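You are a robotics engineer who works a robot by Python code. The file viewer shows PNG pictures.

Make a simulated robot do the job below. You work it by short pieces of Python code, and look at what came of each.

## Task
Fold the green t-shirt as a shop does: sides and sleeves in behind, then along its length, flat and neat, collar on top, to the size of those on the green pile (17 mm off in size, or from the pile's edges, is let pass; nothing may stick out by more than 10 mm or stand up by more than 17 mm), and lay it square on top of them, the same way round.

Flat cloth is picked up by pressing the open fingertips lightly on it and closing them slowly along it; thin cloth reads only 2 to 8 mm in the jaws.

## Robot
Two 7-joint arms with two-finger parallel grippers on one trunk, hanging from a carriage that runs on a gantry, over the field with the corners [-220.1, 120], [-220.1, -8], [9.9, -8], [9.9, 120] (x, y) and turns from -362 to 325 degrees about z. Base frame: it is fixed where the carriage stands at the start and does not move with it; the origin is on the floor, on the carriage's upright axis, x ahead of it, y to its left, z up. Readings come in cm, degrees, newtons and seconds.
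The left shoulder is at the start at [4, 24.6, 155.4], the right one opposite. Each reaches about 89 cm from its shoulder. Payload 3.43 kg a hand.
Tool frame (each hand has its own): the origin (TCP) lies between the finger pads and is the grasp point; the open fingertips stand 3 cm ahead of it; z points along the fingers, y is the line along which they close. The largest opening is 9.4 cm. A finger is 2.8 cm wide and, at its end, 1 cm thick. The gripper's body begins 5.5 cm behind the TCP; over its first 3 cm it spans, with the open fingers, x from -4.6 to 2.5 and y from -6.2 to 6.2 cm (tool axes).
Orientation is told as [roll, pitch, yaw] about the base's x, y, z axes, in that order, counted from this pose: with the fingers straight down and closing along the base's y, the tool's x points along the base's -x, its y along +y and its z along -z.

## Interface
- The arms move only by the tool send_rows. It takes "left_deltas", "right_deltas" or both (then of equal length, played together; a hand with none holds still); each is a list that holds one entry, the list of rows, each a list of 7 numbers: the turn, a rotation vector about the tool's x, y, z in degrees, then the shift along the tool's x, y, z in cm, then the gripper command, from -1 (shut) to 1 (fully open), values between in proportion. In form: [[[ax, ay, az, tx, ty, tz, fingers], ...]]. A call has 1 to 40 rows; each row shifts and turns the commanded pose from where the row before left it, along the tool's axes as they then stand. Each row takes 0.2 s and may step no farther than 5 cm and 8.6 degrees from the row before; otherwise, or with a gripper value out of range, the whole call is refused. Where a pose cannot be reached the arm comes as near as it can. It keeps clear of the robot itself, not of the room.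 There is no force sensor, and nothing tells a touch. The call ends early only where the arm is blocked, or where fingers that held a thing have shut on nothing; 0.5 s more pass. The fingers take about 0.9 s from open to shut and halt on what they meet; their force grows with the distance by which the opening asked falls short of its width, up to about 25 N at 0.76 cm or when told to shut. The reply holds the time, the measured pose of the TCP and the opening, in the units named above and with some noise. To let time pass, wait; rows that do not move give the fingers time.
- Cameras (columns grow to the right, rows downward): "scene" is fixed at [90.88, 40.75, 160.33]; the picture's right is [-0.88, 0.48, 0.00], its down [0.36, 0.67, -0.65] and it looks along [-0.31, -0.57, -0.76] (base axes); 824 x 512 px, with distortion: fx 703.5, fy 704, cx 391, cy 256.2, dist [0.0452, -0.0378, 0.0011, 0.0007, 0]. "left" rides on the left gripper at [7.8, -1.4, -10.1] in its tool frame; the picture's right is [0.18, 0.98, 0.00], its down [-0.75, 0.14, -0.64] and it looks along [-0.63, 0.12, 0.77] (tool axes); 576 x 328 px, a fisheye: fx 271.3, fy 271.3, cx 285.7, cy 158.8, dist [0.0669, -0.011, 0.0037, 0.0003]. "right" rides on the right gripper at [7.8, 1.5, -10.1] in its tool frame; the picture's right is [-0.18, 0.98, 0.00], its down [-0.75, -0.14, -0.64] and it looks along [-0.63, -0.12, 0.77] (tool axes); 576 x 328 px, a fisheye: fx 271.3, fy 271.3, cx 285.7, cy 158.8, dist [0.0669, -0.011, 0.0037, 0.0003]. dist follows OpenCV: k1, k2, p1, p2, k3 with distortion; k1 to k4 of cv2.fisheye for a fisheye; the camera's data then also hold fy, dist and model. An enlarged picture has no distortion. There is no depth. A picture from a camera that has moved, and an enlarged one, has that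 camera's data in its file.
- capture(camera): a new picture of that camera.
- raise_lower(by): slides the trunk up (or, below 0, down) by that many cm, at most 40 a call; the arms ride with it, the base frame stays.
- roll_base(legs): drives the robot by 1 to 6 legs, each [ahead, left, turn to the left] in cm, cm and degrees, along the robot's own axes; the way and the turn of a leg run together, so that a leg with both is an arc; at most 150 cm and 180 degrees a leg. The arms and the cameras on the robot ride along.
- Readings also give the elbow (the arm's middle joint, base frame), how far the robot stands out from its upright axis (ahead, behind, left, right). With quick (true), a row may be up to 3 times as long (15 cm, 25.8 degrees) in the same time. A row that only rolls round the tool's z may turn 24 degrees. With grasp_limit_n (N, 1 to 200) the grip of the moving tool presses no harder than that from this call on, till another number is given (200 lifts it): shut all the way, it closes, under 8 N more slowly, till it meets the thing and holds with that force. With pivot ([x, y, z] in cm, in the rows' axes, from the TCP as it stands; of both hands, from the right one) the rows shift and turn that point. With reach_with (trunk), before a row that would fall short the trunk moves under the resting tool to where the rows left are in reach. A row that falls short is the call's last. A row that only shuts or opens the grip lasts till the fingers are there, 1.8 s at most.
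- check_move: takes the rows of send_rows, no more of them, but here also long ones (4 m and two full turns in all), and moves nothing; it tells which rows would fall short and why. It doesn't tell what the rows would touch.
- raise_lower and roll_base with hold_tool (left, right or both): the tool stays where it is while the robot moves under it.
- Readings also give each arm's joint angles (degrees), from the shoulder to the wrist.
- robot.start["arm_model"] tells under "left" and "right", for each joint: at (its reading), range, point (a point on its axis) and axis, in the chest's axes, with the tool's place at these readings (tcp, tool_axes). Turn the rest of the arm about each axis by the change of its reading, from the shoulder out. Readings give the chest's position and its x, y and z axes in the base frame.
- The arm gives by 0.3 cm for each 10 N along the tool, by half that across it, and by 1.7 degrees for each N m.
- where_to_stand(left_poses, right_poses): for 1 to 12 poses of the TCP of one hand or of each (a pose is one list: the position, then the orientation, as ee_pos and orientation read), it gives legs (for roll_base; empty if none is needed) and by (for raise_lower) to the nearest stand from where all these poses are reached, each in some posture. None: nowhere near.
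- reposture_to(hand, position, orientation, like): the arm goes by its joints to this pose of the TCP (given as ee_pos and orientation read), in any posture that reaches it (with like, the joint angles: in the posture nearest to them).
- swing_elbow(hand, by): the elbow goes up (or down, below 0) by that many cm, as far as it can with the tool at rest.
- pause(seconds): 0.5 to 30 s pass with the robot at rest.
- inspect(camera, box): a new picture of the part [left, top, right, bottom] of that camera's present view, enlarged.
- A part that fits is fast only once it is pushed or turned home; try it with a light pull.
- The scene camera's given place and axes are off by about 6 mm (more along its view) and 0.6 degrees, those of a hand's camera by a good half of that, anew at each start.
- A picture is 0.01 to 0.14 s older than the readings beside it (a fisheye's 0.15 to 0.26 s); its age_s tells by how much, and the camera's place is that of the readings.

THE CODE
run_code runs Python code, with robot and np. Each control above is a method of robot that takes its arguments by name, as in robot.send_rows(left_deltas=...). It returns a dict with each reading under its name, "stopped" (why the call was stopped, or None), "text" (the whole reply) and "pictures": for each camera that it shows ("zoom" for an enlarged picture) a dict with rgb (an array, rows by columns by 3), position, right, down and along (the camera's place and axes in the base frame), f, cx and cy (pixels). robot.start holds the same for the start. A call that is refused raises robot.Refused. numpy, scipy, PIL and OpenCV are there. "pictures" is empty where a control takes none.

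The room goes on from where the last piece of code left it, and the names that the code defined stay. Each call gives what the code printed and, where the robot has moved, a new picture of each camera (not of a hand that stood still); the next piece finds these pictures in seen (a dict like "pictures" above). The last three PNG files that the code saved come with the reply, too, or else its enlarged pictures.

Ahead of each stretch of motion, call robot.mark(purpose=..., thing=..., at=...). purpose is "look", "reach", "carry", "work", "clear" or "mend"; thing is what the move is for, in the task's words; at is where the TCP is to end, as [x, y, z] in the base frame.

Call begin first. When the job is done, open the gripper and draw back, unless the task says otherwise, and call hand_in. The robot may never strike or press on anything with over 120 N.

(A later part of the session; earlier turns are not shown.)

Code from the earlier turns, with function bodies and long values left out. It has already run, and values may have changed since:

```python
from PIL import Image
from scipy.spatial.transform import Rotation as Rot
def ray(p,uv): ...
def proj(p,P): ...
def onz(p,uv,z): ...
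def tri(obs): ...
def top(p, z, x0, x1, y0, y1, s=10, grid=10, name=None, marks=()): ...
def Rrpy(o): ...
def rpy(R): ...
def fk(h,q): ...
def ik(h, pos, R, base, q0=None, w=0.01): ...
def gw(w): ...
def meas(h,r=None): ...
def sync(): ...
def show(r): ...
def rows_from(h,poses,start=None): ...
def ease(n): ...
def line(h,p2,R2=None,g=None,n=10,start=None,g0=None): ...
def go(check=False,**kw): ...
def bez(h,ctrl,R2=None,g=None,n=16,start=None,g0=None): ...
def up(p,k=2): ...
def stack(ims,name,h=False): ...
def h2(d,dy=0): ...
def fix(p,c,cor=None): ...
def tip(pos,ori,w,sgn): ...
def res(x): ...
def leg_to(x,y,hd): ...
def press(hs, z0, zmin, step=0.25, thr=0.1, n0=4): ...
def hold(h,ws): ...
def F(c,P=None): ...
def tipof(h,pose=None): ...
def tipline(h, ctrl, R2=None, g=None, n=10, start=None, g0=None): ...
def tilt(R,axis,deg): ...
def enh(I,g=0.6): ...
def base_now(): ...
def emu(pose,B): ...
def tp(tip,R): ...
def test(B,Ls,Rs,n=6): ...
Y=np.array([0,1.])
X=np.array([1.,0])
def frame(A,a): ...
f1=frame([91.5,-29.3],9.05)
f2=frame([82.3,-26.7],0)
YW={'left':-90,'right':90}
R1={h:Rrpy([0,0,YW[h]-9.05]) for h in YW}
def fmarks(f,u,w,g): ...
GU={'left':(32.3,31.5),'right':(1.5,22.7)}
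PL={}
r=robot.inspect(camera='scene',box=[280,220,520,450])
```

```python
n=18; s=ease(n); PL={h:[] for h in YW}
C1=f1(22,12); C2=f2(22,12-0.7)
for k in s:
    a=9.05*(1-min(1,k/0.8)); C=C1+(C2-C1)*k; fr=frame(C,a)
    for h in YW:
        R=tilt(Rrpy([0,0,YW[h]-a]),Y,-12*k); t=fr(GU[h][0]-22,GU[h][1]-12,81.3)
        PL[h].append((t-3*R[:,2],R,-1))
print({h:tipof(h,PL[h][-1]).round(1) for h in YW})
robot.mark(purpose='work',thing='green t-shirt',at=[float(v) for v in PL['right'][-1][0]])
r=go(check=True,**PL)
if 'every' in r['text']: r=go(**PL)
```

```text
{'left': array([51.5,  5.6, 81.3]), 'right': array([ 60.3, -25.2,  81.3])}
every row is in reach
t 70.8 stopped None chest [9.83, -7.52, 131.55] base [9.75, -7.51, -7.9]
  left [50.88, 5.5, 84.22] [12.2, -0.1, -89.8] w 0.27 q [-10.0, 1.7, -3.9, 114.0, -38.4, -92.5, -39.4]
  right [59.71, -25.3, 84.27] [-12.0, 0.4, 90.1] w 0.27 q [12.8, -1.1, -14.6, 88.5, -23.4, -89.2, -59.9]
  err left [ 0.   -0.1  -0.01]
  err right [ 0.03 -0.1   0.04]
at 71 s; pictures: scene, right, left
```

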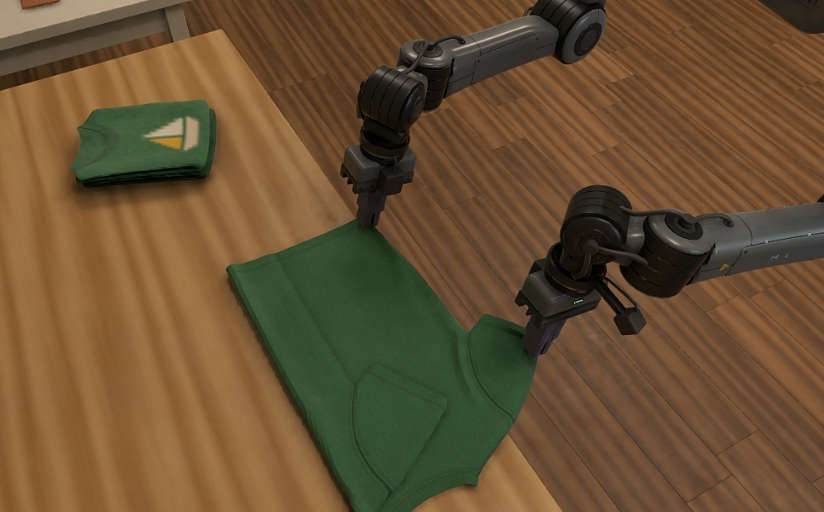

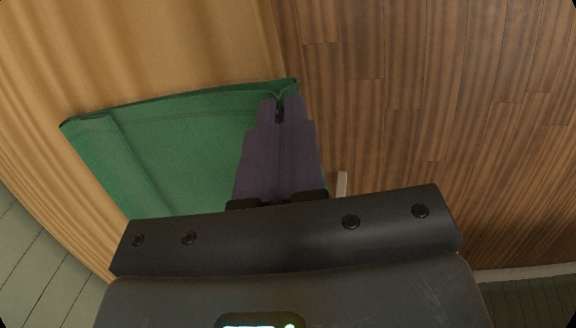

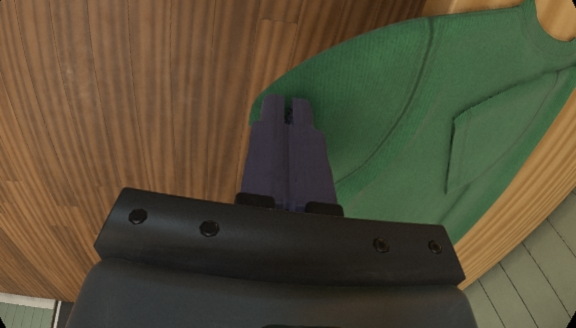

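```python
P8=dict(seen)
enh(top(F('scene'),80.7,48,88,-32,22,24,5)).save('a.png')
r=robot.inspect(camera='right',box=[50,50,320,170]);enh(Image.fromarray(r['pictures']['zoom']['rgb'])).save('b.png')
```

```text
at 71 s; pictures: a.png, b.png
```

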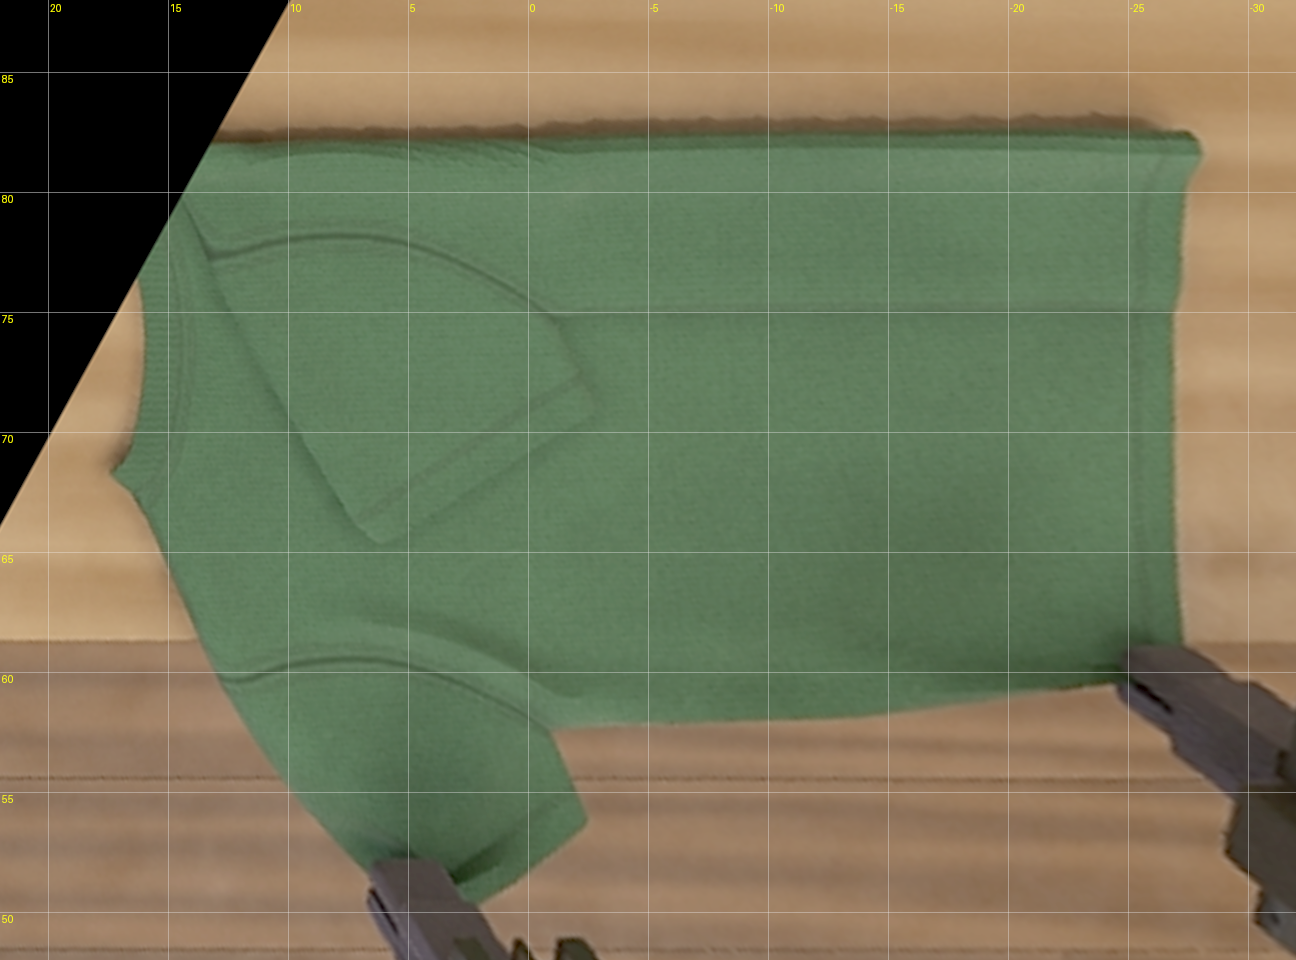

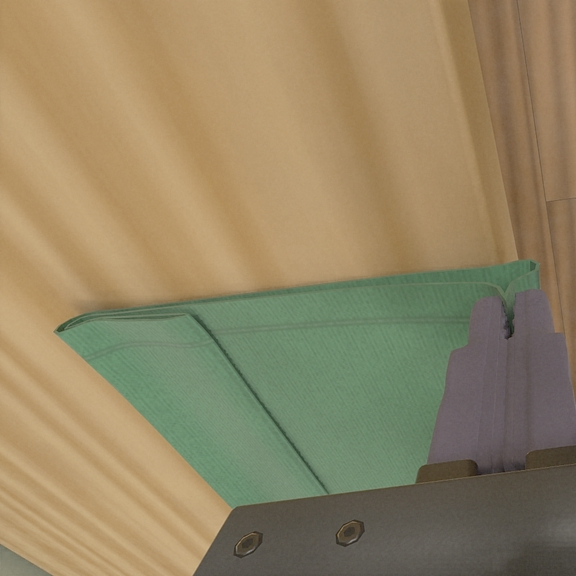

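```python
def arc(h,end,top_z,R_of,n,g=-1,pw=1.0):
    t0=tipof(h); end=np.array(end,float); o=[]
    for k in ease(n):
        th=np.pi*k; c=(1-np.cos(th))/2; t=t0+(end-t0)*c
        t[2]+=(top_z-(t0[2]+end[2])/2)*max(np.sin(th),0)**pw
        R=R_of(k); o.append((t-3*R[:,2],R,g))
    return o
PL={'left':arc('left',[75.2,5.6,82.9],91.3,lambda k:tilt(Rrpy([0,0,-90]),Y,np.interp(k,[0,.45,1],[-12,-12,8])),20),
    'right':arc('right',[70.2,-25.2,82.5],85.2,lambda k:tilt(Rrpy([0,0,90]),Y,np.interp(k,[0,.3,1],[-12,-10,10])),20)}
robot.mark(purpose='work',thing='green t-shirt',at=[float(v) for v in PL['left'][-1][0]])
r=go(check=True,**PL)
if 'every' in r['text']: r=go(**PL)
```

```text
every row is in reach
t 75.4 stopped None chest [9.84, -7.52, 131.55] base [9.75, -7.51, -7.9]
  left [75.67, 5.61, 85.92] [-7.9, -0.1, -90.0] w 0.27 q [46.9, -0.2, 3.0, 38.4, -24.4, -93.4, -59.5]
  right [70.76, -25.25, 85.51] [9.9, 0.1, 90.2] w 0.27 q [54.1, -10.3, -7.1, 23.5, -14.8, -88.0, -70.8]
  err left [0.05 0.01 0.05]
  err right [ 0.04 -0.05  0.06]
at 76 s; pictures: scene, right, left
```

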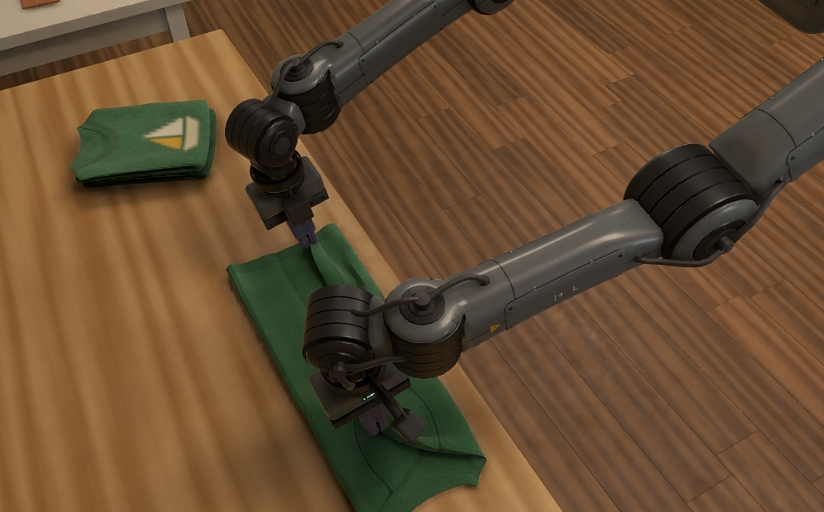

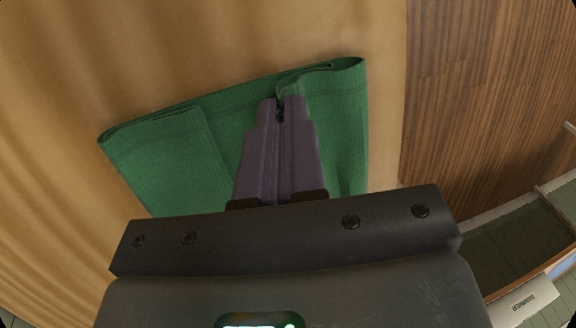

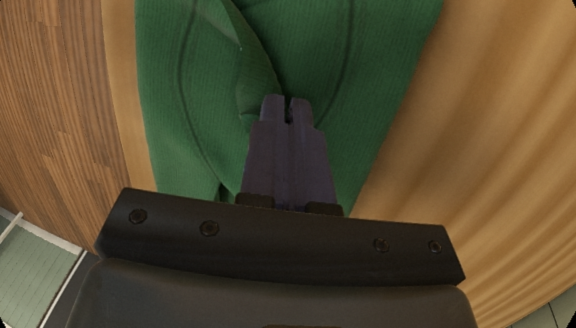

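```python
P9=dict(seen)
enh(top(F('scene'),80.9,58,88,-32,22,24,5)).save('a.png')
stack([enh(top(F('left'),80.9,58,88,-15,18,24,5)),enh(top(F('right'),80.9,58,88,-32,-12,24,5))],'b.png',True)
r=robot.inspect(camera='right',box=[230,30,390,130]);i1=enh(Image.fromarray(r['pictures']['zoom']['rgb']))
r=robot.inspect(camera='scene',box=[340,380,500,512]);i2=enh(Image.fromarray(r['pictures']['zoom']['rgb']));stack([i1,i2],'c.png',True)
```

```text
at 76 s; pictures: a.png, b.png, c.png
```

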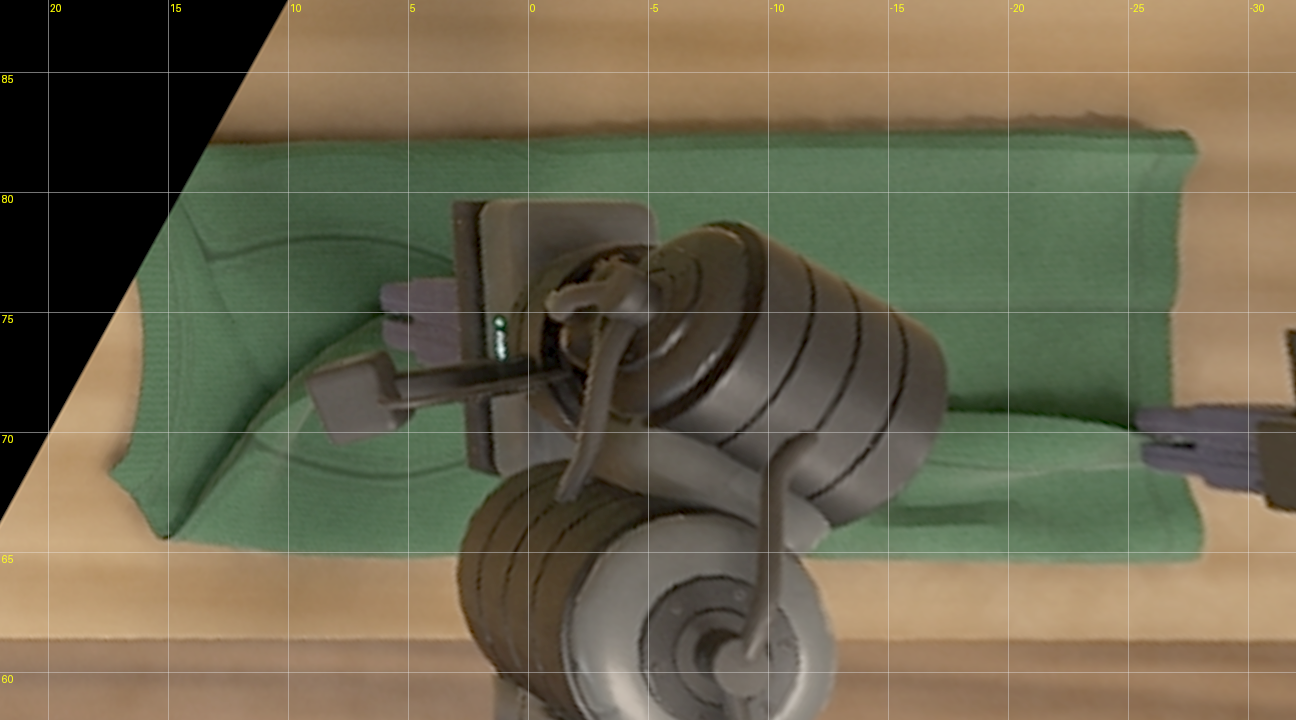

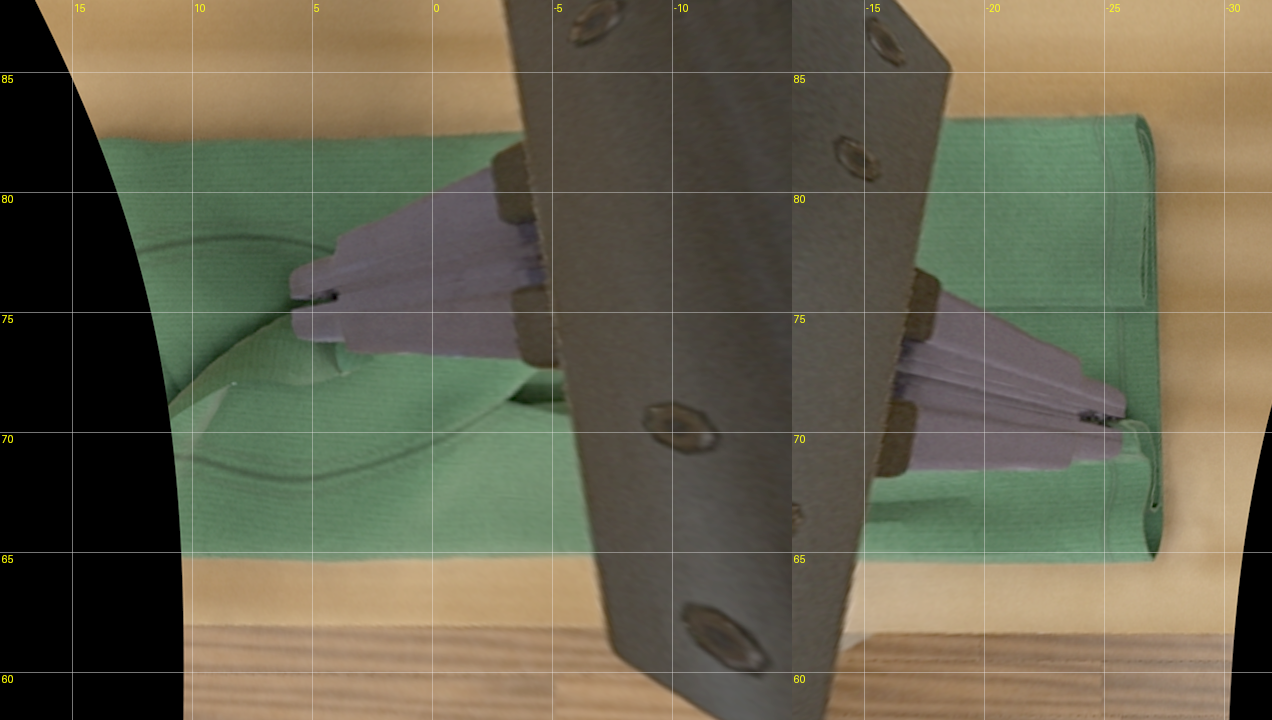

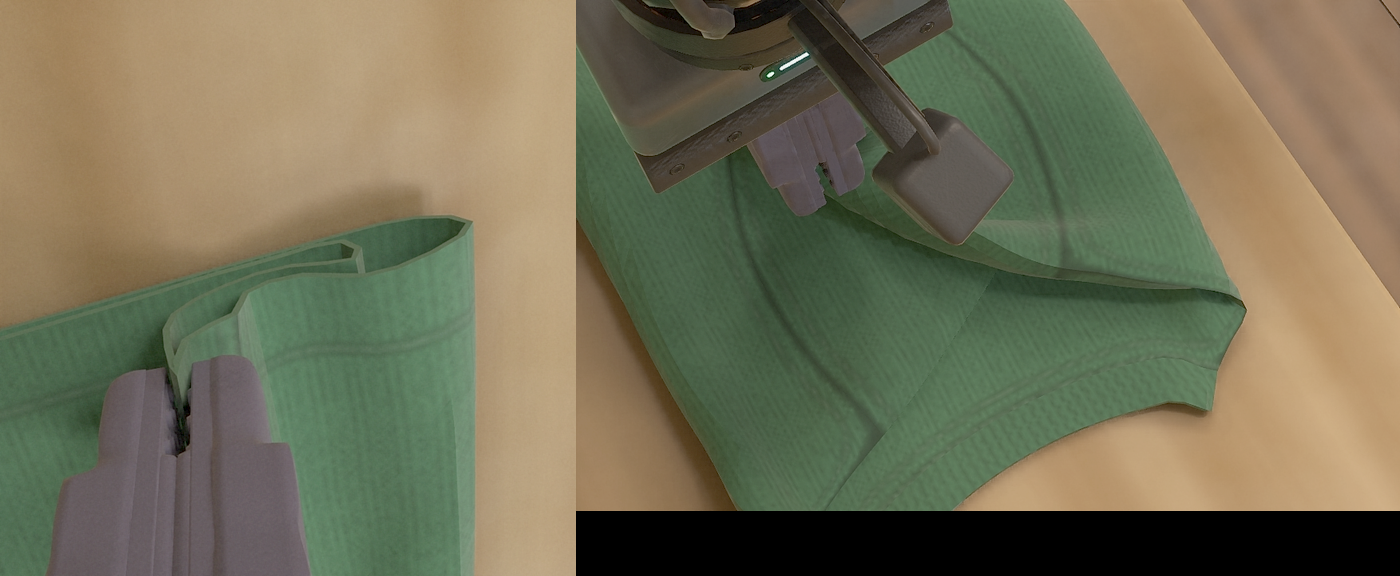

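```python
robot.mark(purpose='clear',thing='green t-shirt',at=[70.5,-27.0,95.0])
PL={}
for h,t,tl_ in (('left',[74.7,6.1,82.3],8),('right',[70.2,-25.2,82.1],10)):
    a=tipline(h,[t],n=3); p,R,_=a[-1]
    a+=[(p,R,gw(1.5)),(p+[0.2,0,0.1],R,gw(2.2)),(p+[0.4,0,0.3],R,gw(3.0)),(p+[0.6,0,0.7],R,gw(3.0)),(p+[0.8,0,1.5],R,gw(3.0))]
    e=[71,10,93] if h=='left' else [68,-28,92]
    a+=tipline(h,[np.array(t)+[1,0,7],e],Rrpy([0,0,YW[h]]),gw(4.0),n=7,start=a[-1],g0=gw(3.0))
    PL[h]=a
r=go(check=True,**PL)
if 'every' in r['text']: r=go(**PL)
```

```text
every row is in reach
t 79.5 stopped None chest [9.84, -7.52, 131.55] base [9.75, -7.52, -7.9]
  left [70.95, 9.89, 96.02] [0.3, 0.1, -89.9] w 4.08 q [32.4, -6.2, 15.3, 80.8, -33.7, -114.6, -60.7]
  right [68.06, -28.07, 95.03] [0.0, 0.2, 90.0] w 3.99 q [36.4, -10.3, 0.0, 69.7, -27.7, -108.5, -65.3]
  err left [-0.05 -0.11  0.02]
  err right [ 0.06 -0.07  0.03]
at 80 s; pictures: scene, right, left
```

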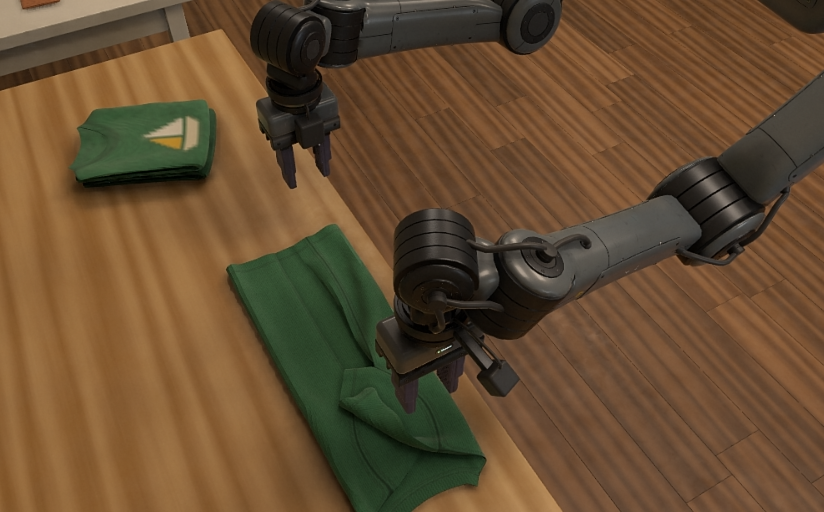

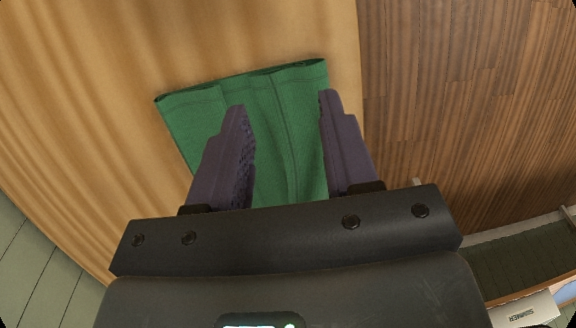

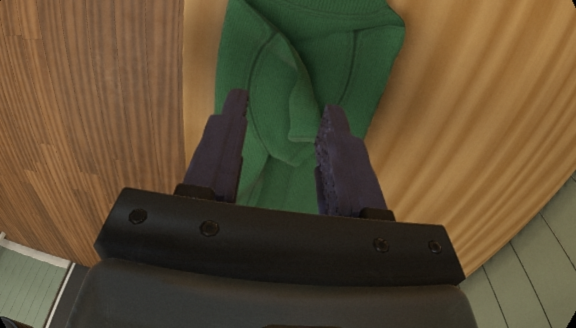

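```python
P10=dict(seen)
stack([enh(top(F('scene'),80.9,60,86,-32,22,24,5)),enh(top(F('left'),80.9,60,86,-32,22,24,5))],'a.png')
r=robot.inspect(camera='scene',box=[290,330,500,512]);i1=enh(Image.fromarray(r['pictures']['zoom']['rgb']))
r=robot.inspect(camera='left',box=[200,0,420,200]);i2=enh(Image.fromarray(r['pictures']['zoom']['rgb']));stack([i1,i2],'b.png',True)
r=robot.inspect(camera='right',box=[145,30,345,150]);i1=enh(Image.fromarray(r['pictures']['zoom']['rgb']))
r=robot.inspect(camera='scene',box=[215,210,415,380]);i2=enh(Image.fromarray(r['pictures']['zoom']['rgb']));stack([i1,i2],'c.png',True)
```

```text
at 80 s; pictures: a.png, b.png, c.png
```

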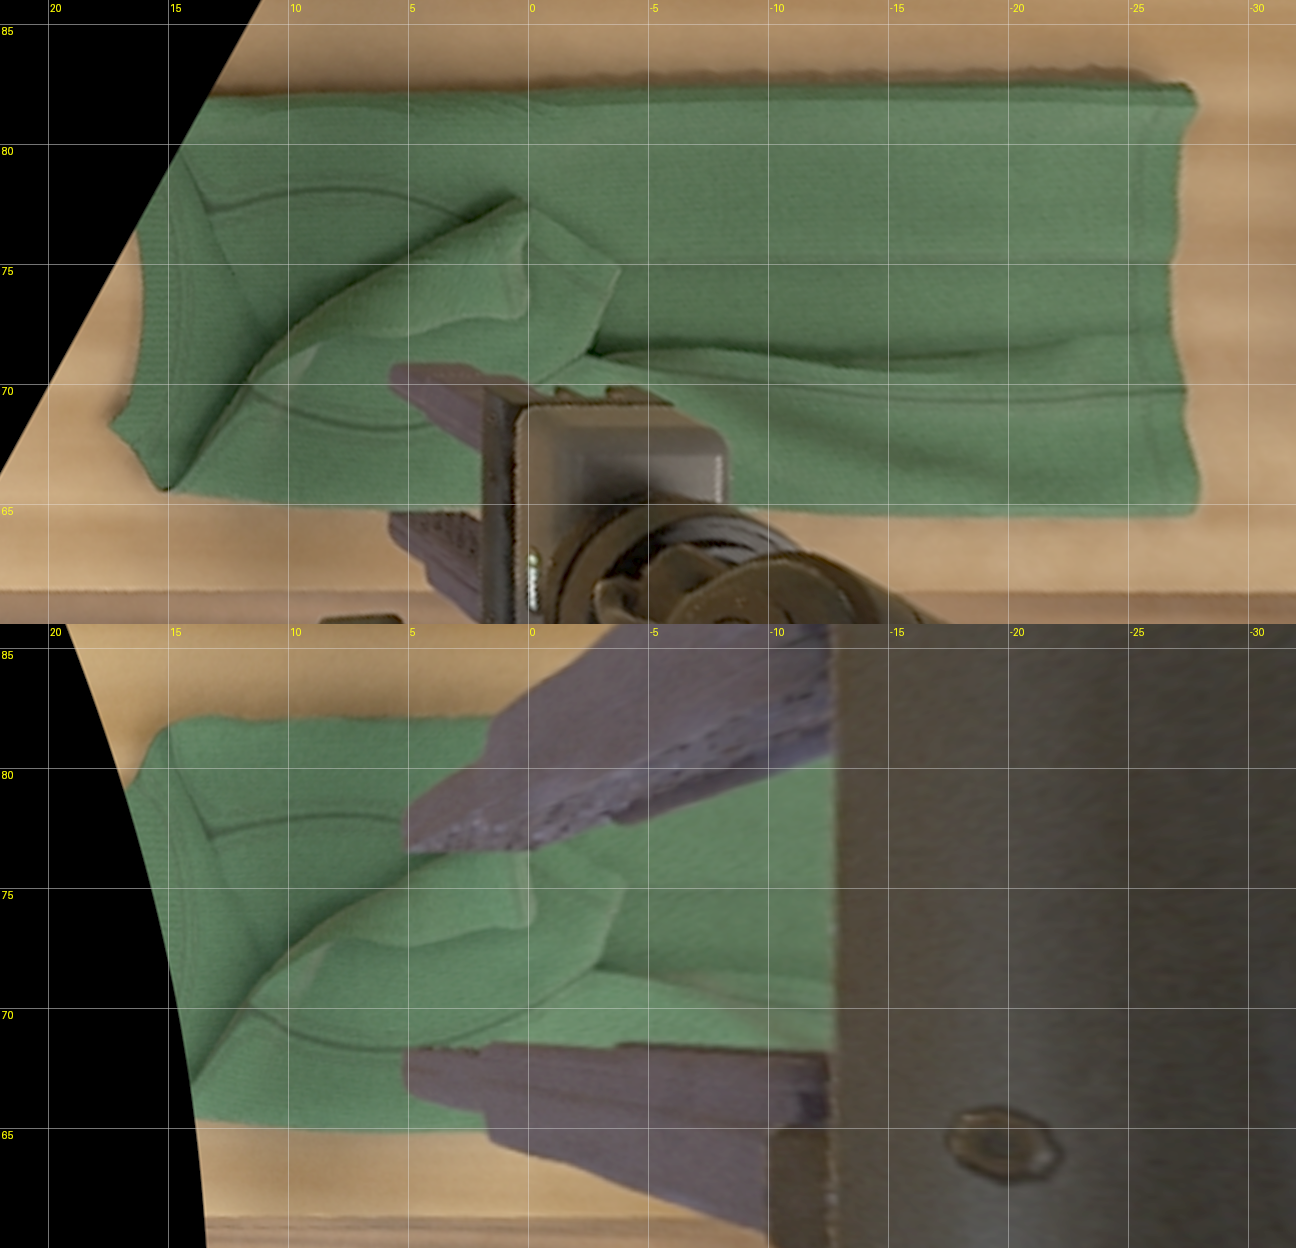

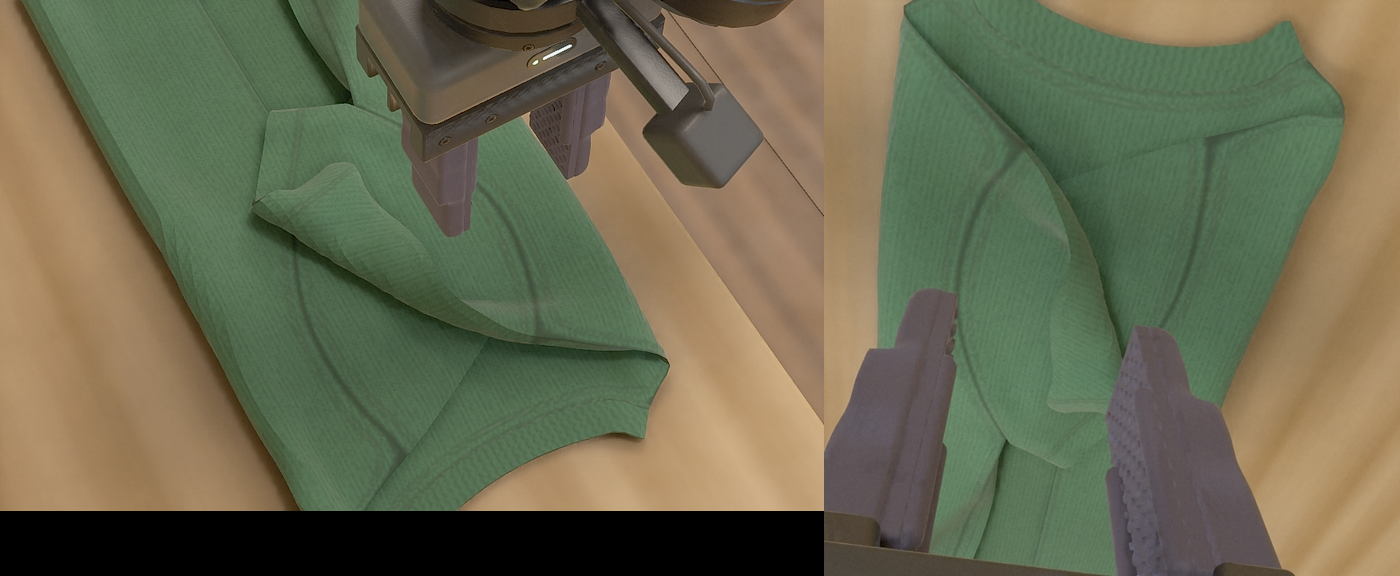

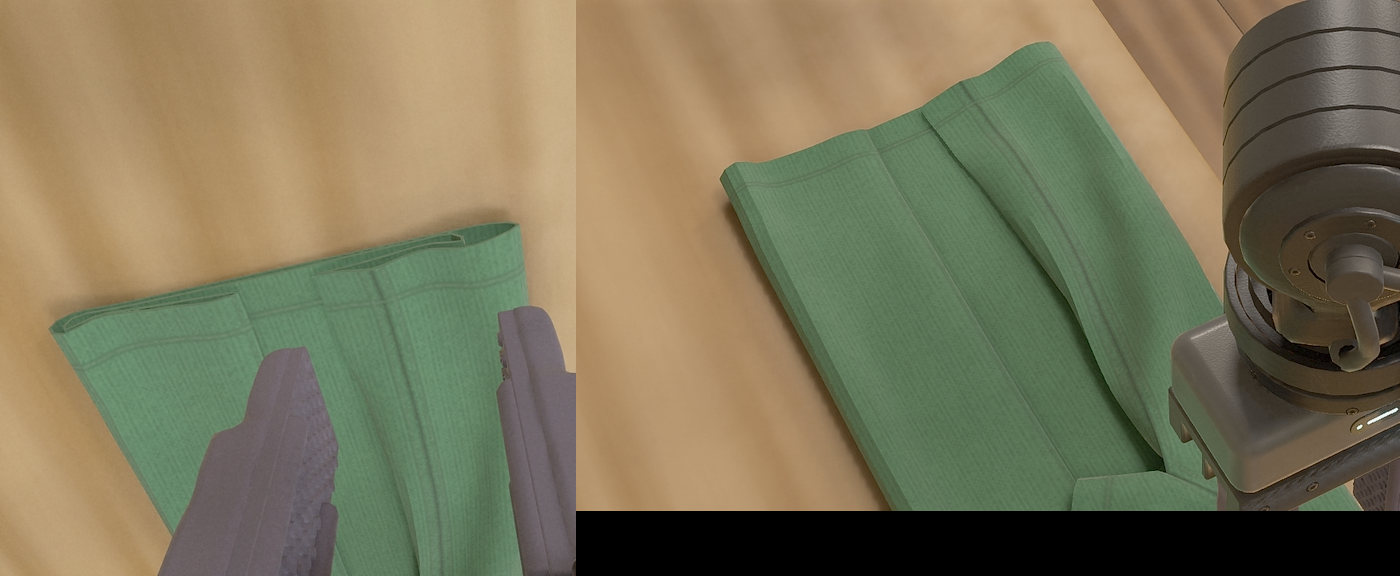

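```python
robot.mark(purpose='mend',thing='green t-shirt sleeve',at=[71.0,0.8,85.0])
RS=Rrpy([0,0,-60])
PL={'left':tipline('left',[[71,1,90],[71.0,0.8,83.6]],RS,-1,n=9)}
r=go(check=True,**PL)
if 'every' in r['text']: r=go(**PL)
```

```text
every row is in reach
t 81.8 stopped None chest [9.85, -7.52, 131.55] base [9.75, -7.51, -7.9]
  left [71.03, 0.72, 86.62] [0.2, -0.1, -59.9] w 0.0 q [30.6, -4.4, -3.0, 66.5, -17.7, -97.5, -29.6]
  right [68.08, -28.06, 95.03] [0.0, 0.2, 90.0] w 3.99 q [36.4, -10.3, 0.0, 69.7, -27.7, -108.5, -65.3]
  err left [ 0.03 -0.08  0.02]
at 82 s; pictures: scene, left
```

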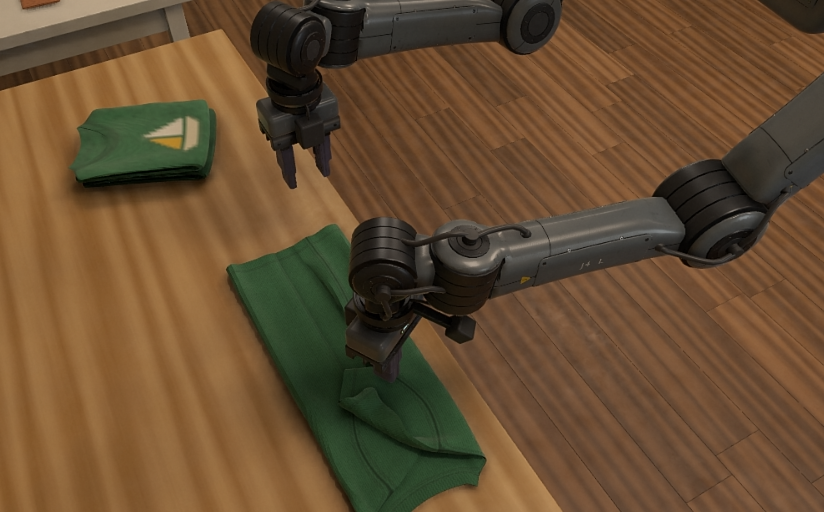

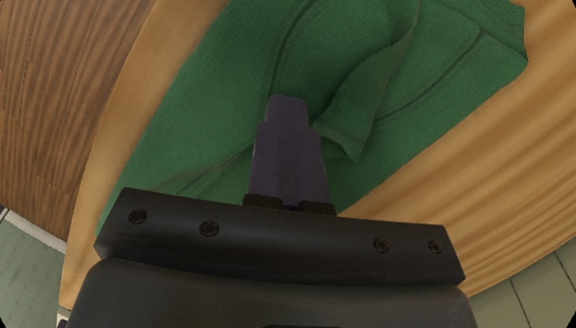

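```python
r=robot.inspect(camera='left',box=[270,30,430,180]);zl=fix(r['pictures']['zoom'],'left');i1=enh(Image.fromarray(zl['rgb']))
r=robot.inspect(camera='scene',box=[325,355,445,455]);zs=fix(r['pictures']['zoom'],'scene');i2=enh(Image.fromarray(zs['rgb']));stack([i1,i2],'b.png',True)
for z in (81,82,83): print(z,onz(F('left'),[(311,125),(356,161)],z).round(1).tolist(),onz(F('scene'),[(376,387),(339,401)],z).round(1).tolist())
```

```text
81 [[74.1, 0.3, 81.0], [79.1, 0.2, 81.0]] [[72.5, 0.5, 81.0], [77.5, 0.0, 81.0]]
82 [[73.6, 0.7, 82.0], [78.3, 0.6, 82.0]] [[72.7, 1.0, 82.0], [77.7, 0.5, 82.0]]
83 [[73.1, 1.1, 83.0], [77.4, 1.1, 83.0]] [[73.0, 1.5, 83.0], [77.9, 1.1, 83.0]]
at 82 s; pictures: b.png
```

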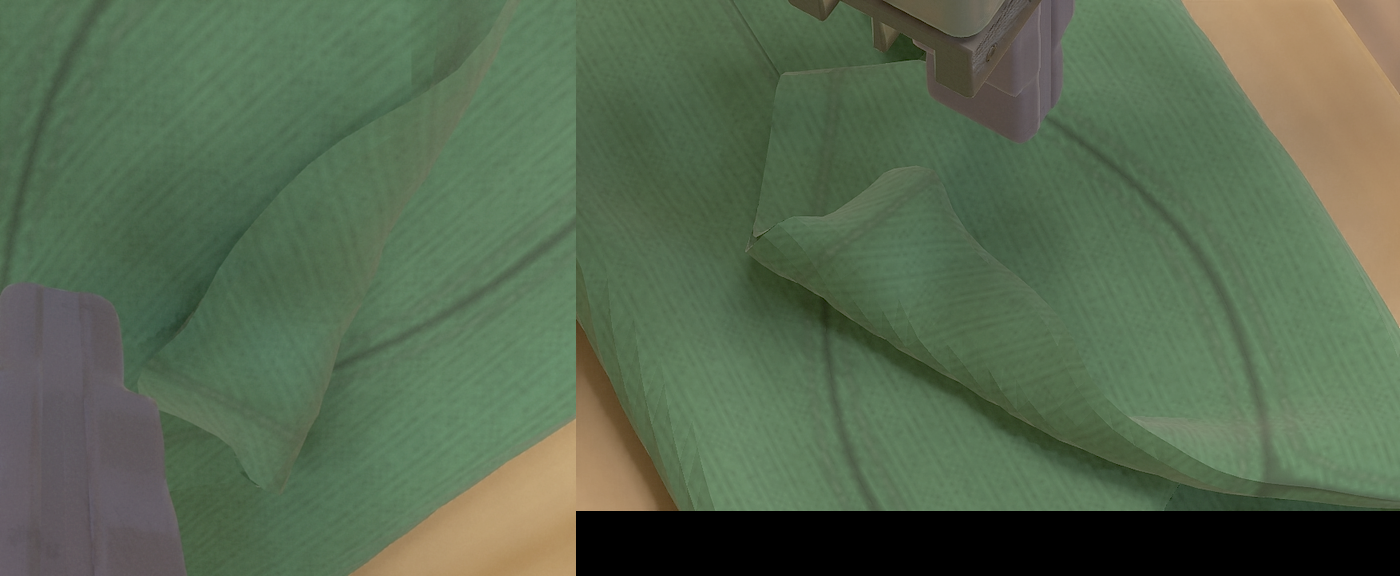

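```python
robot.mark(purpose='mend',thing='green t-shirt sleeve',at=[79.3,6.0,85.0])
a=tipline('left',[[71.0,1.0,81.0],[72.0,1.6,81.3],[75.0,3.2,81.8]],n=7)
a+=tipline('left',[[77.2,4.5,82.2],[79.6,6.0,82.0]],n=7,start=a[-1])
print(np.array([tipof('left',p) for p in a]).round(1))
r=go(check=True,left=a)
if 'every' in r['text']: r=go(left=a)
```

```text
[[71.   0.8 83.3]
 [71.1  1.  82.4]
 [71.8  1.4 81.6]
 [72.9  2.  81.5]
 [74.   2.6 81.6]
 [74.7  3.  81.7]
 [75.   3.2 81.8]
 [75.3  3.4 81.8]
 [75.9  3.7 81.9]
 [76.8  4.3 82. ]
 [77.8  4.9 82.1]
 [78.7  5.4 82.1]
 [79.3  5.8 82. ]
 [79.6  6.  82. ]]
every row is in reach
t 85.0 stopped None chest [9.83, -7.53, 131.55] base [9.75, -7.52, -7.9]
  left [79.63, 5.98, 85.02] [0.1, -0.1, -59.9] w 0.0 q [51.0, 0.9, -2.2, 30.3, -14.7, -80.7, -36.8]
  right [68.05, -28.08, 95.02] [0.0, 0.2, 90.0] w 3.99 q [36.4, -10.3, 0.0, 69.7, -27.7, -108.5, -65.3]
  err left [ 0.03 -0.02  0.02]
at 85 s; pictures: scene, left
```

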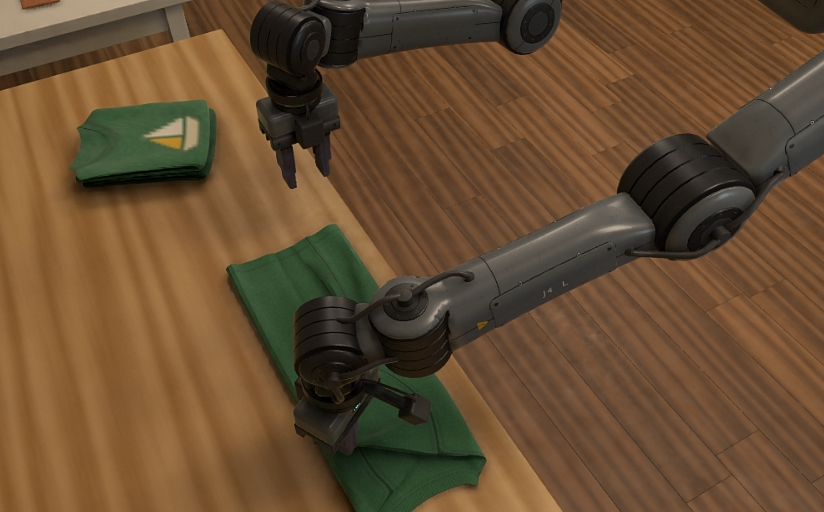

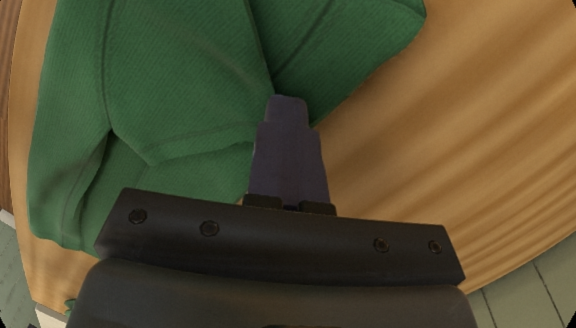

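```python
def spheres(h,q,B):
    p,R,pts=fk(h,q); Rb=Rot.from_euler('z',B[2],degrees=True).as_matrix(); o=np.array([B[0],B[1],B[3]])
    S=[]
    for c,r in (((-1,2.7,-7.5),3.7),((-1,-2.7,-7.5),3.7),((-1,2.7,-10.5),3.7),((-1,-2.7,-10.5),3.7),((0,0,-13.5),4.3),((0,1.8,-1),1.8),((0,-1.8,-1),1.8),((7.8,-1.4 if h=='left' else 1.5,-11),2.8)):
        S.append((p+R@np.array(c),r))
    S+= [(pts[5],5.5),(pts[4],5.3)]+[(pts[4]+(pts[3]-pts[4])*k,4.0) for k in np.linspace(.15,.85,7)]+[(pts[3],6)]
    return np.array([Rb@c+o for c,r in S]),np.array([r for c,r in S])
def clear(qL,qR,B):
    a,ra=spheres('left',qL,B);b,rb=spheres('right',qR,B)
    D=np.linalg.norm(a[:,None]-b[None],axis=2)-ra[:,None]-rb[None]; i=np.unravel_index(D.argmin(),D.shape); return round(D.min(),1),(int(i[0]),int(i[1]))
def ev3(B,y,z,tl_=0,tr_=30,sl=0,sr=0,xl=79.5,xr=68):
    RLh=tilt(tilt(Rrpy([0,0,-180]),Y,-tl_),X,sl);RRh=tilt(tilt(Rrpy([0,0,0]),Y,-tr_),X,sr)
    a=ik('left',*tp([xl,y,z],RLh),B,q0=[55,0,0,50,-10,-95,-130]);b=ik('right',*tp([xr,y,z],RRh),B,q0=[45,0,0,60,0,-70,0])
    return a[0].astype(int).tolist(),a[1],b[0].astype(int).tolist(),b[1],clear(a[0],b[0],B)
for hd in (-20,-28,-35):
    for d in (4,12,20,28):
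        print(hd,d,ev3((9.9,d,hd,116),0,80.3))
```

```text
-20 4 ([49, -4, 3, 56, -19, -106, -141], 0.0, [31, -15, -47, 78, 12, -84, 18], 0.0, (np.float64(0.5), (13, 8)))
-20 12 ([58, -8, -3, 38, -15, -97, -137], 0.0, [28, -10, -37, 85, 7, -85, 13], 0.0, (np.float64(3.5), (12, 8)))
-20 20 ([73, -15, -5, 10, 0, -82, -144], 1.47, [25, -8, -25, 88, 1, -85, 6], 0.0, (np.float64(5.7), (11, 8)))
-20 28 ([73, -20, -6, 10, 0, -79, -139], 5.05, [25, -9, -12, 89, -5, -85, -1], 0.0, (np.float64(3.2), (0, 0)))
-28 4 ([42, 1, 10, 69, -18, -111, -143], 0.0, [33, -22, -49, 70, 6, -80, 21], 0.0, (np.float64(-0.4), (12, 2)))
-28 12 ([49, -2, 3, 56, -16, -105, -137], 0.0, [30, -17, -40, 77, 6, -81, 11], 0.0, (np.float64(2.7), (12, 2)))
-28 20 ([62, -6, -3, 32, -11, -94, -135], 0.0, [29, -15, -30, 80, 0, -82, 5], 0.0, (np.float64(4.7), (12, 8)))
-28 28 ([73, -13, -4, 10, 0, -81, -139], 2.57, [29, -13, -18, 80, -6, -82, -1], 0.0, (np.float64(5.3), (0, 1)))
-35 4 ([35, 7, 10, 78, 0, -114, -157], 0.07, [60, -22, -69, 56, -57, -54, 98], 0.82, (np.float64(-2.1), (12, 2)))
-35 12 ([43, 2, 10, 67, -15, -110, -139], 0.0, [33, -22, -43, 69, -7, -78, 21], 0.0, (np.float64(1.2), (12, 2)))
-35 20 ([52, -1, 3, 50, -13, -102, -134], 0.0, [31, -20, -33, 72, -1, -79, 4], 0.0, (np.float64(4.1), (12, 2)))
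-35 28 ([73, -6, -2, 10, 0, -83, -139], 0.4, [33, -18, -22, 71, -6, -79, -1], 0.0, (np.float64(6.4), (11, 8)))
at 85 s; pictures: none, as the robot has not moved
```

```python
a=tipline('left',[[79.3,5.7,80.95]],n=3)
robot.mark(purpose='mend',thing='green t-shirt sleeve',at=[79.3,5.7,84.0])
r=go(left=a)
robot.mark(purpose='clear',thing='green t-shirt',at=[77.0,10.0,97.0])
a=tipline('left',[[79.2,5.7,84]],n=2)
a+=tipline('left',[[79,6,90],[76,12,95]],tilt(Rrpy([0,0,-110]),Y,-8),gw(3.6),n=9,start=a[-1])
r=go(check=True,left=a)
if 'every' in r['text']: r=go(left=a)
```

```text
t 86.0 stopped None chest [9.84, -7.52, 131.55] base [9.75, -7.51, -7.9]
  left [79.35, 5.63, 84.06] [0.2, -0.1, -59.9] w 0.0 q [51.0, 0.6, -2.9, 28.8, -14.1, -79.2, -36.9]
  right [68.07, -28.06, 95.03] [0.0, 0.2, 90.0] w 3.99 q [36.4, -10.3, 0.0, 69.7, -27.7, -108.5, -65.3]
  err left [ 0.05 -0.07  0.11]
every row is in reach
t 88.6 stopped None chest [9.84, -7.52, 131.55] base [9.75, -7.51, -7.9]
  left [75.59, 12.02, 98.08] [7.6, 2.8, -109.8] w 3.51 q [39.0, -3.5, 20.3, 73.6, -50.9, -108.4, -68.8]
  right [68.07, -28.05, 95.03] [0.0, 0.2, 90.0] w 3.99 q [36.4, -10.3, 0.0, 69.7, -27.7, -108.5, -65.3]
  err left [0.01 0.02 0.11]
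at 89 s; pictures: scene, left
```

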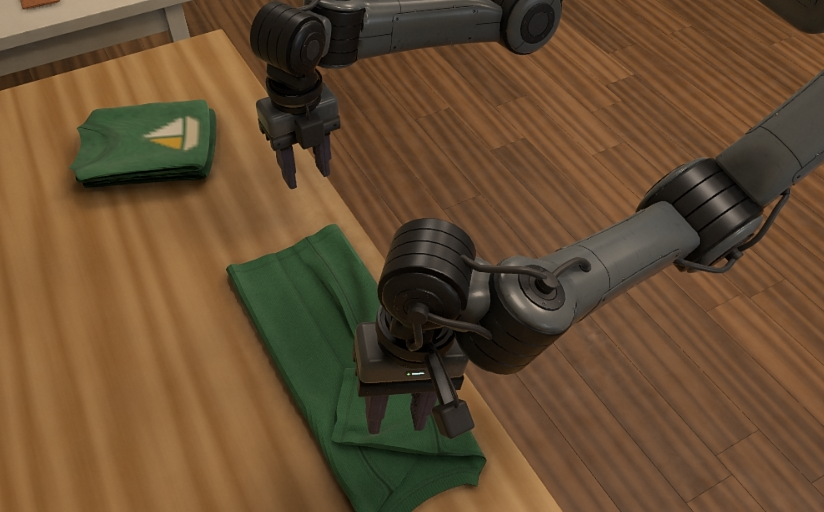

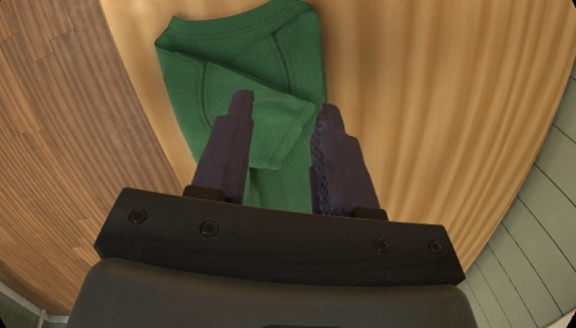

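```python
P11=dict(seen)
stack([enh(top(F('scene'),80.9,60,86,-32,22,24,5)),enh(top(F('left'),80.7,60,86,-32,22,24,5))],'a.png')
enh(top(fix(P10['right'],'right'),80.4,60,86,-32,-15,30,5)).save('b.png')
for B in ((9.9,-3,-28,118),(9.9,-3,-28,122),(9.9,-5,-26,122)):
    print(B)
    for (y,z,a,b) in ((-24.5,80.3,5,25),(-24.5,80.3,8,30),(-19,87,8,28),(-13,93,10,28)):
        print('  ',y,z,a,b,ev3(B,y,z,a,b,xl=79.8,xr=67.6))
```

```text
(9.9, -3, -28, 118)
   -24.5 80.3 5 25 ([60, -7, -8, 32, -9, -88, -133], 0.0, [30, -15, -27, 75, -1, -84, 4], 0.0, (np.float64(3.7), (11, 8)))
   -24.5 80.3 8 30 ([57, -6, -10, 38, -10, -89, -131], 0.0, [27, -14, -28, 79, -1, -80, 4], 0.0, (np.float64(4.5), (11, 8)))
   -19 87 8 28 ([51, -3, -4, 60, -15, -104, -133], 0.0, [32, -17, -33, 82, 1, -90, 9], 0.0, (np.float64(2.4), (11, 2)))
   -13 93 10 28 ([48, 1, -6, 75, 0, -114, -149], 0.24, [38, -22, -42, 81, 16, -96, 5], 0.14, (np.float64(-2.5), (11, 2)))
(9.9, -3, -28, 122)
   -24.5 80.3 5 25 ([63, -8, -8, 20, -5, -79, -136], 0.0, [29, -15, -27, 71, 0, -78, 3], 0.0, (np.float64(3.6), (11, 8)))
   -24.5 80.3 8 30 ([58, -7, -11, 30, -8, -82, -132], 0.0, [26, -13, -28, 75, 0, -74, 3], 0.0, (np.float64(4.7), (11, 8)))
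   -19 87 8 28 ([49, -3, -5, 57, -14, -99, -132], 0.0, [30, -16, -34, 79, 2, -85, 9], 0.0, (np.float64(2.7), (11, 2)))
   -13 93 10 28 ([45, -1, 1, 74, -16, -111, -137], 0.0, [35, -21, -40, 79, 4, -92, 14], 0.0, (np.float64(-0.8), (11, 2)))
(9.9, -5, -26, 122)
   -24.5 80.3 5 25 ([61, -8, -9, 25, -8, -81, -135], 0.0, [28, -14, -29, 73, 1, -79, 5], 0.0, (np.float64(3.3), (11, 8)))
   -24.5 80.3 8 30 ([56, -7, -12, 33, -9, -83, -133], 0.0, [25, -12, -30, 77, 2, -75, 4], 0.0, (np.float64(4.2), (11, 8)))
   -19 87 8 28 ([48, -3, -5, 58, -15, -100, -133], 0.0, [30, -15, -36, 80, 4, -86, 10], 0.0, (np.float64(2.5), (11, 2)))
   -13 93 10 28 ([45, -1, 1, 74, -17, -111, -138], 0.0, [35, -20, -42, 80, 5, -92, 16], 0.0, (np.float64(-0.9), (11, 2)))
at 89 s; pictures: a.png, b.png
```

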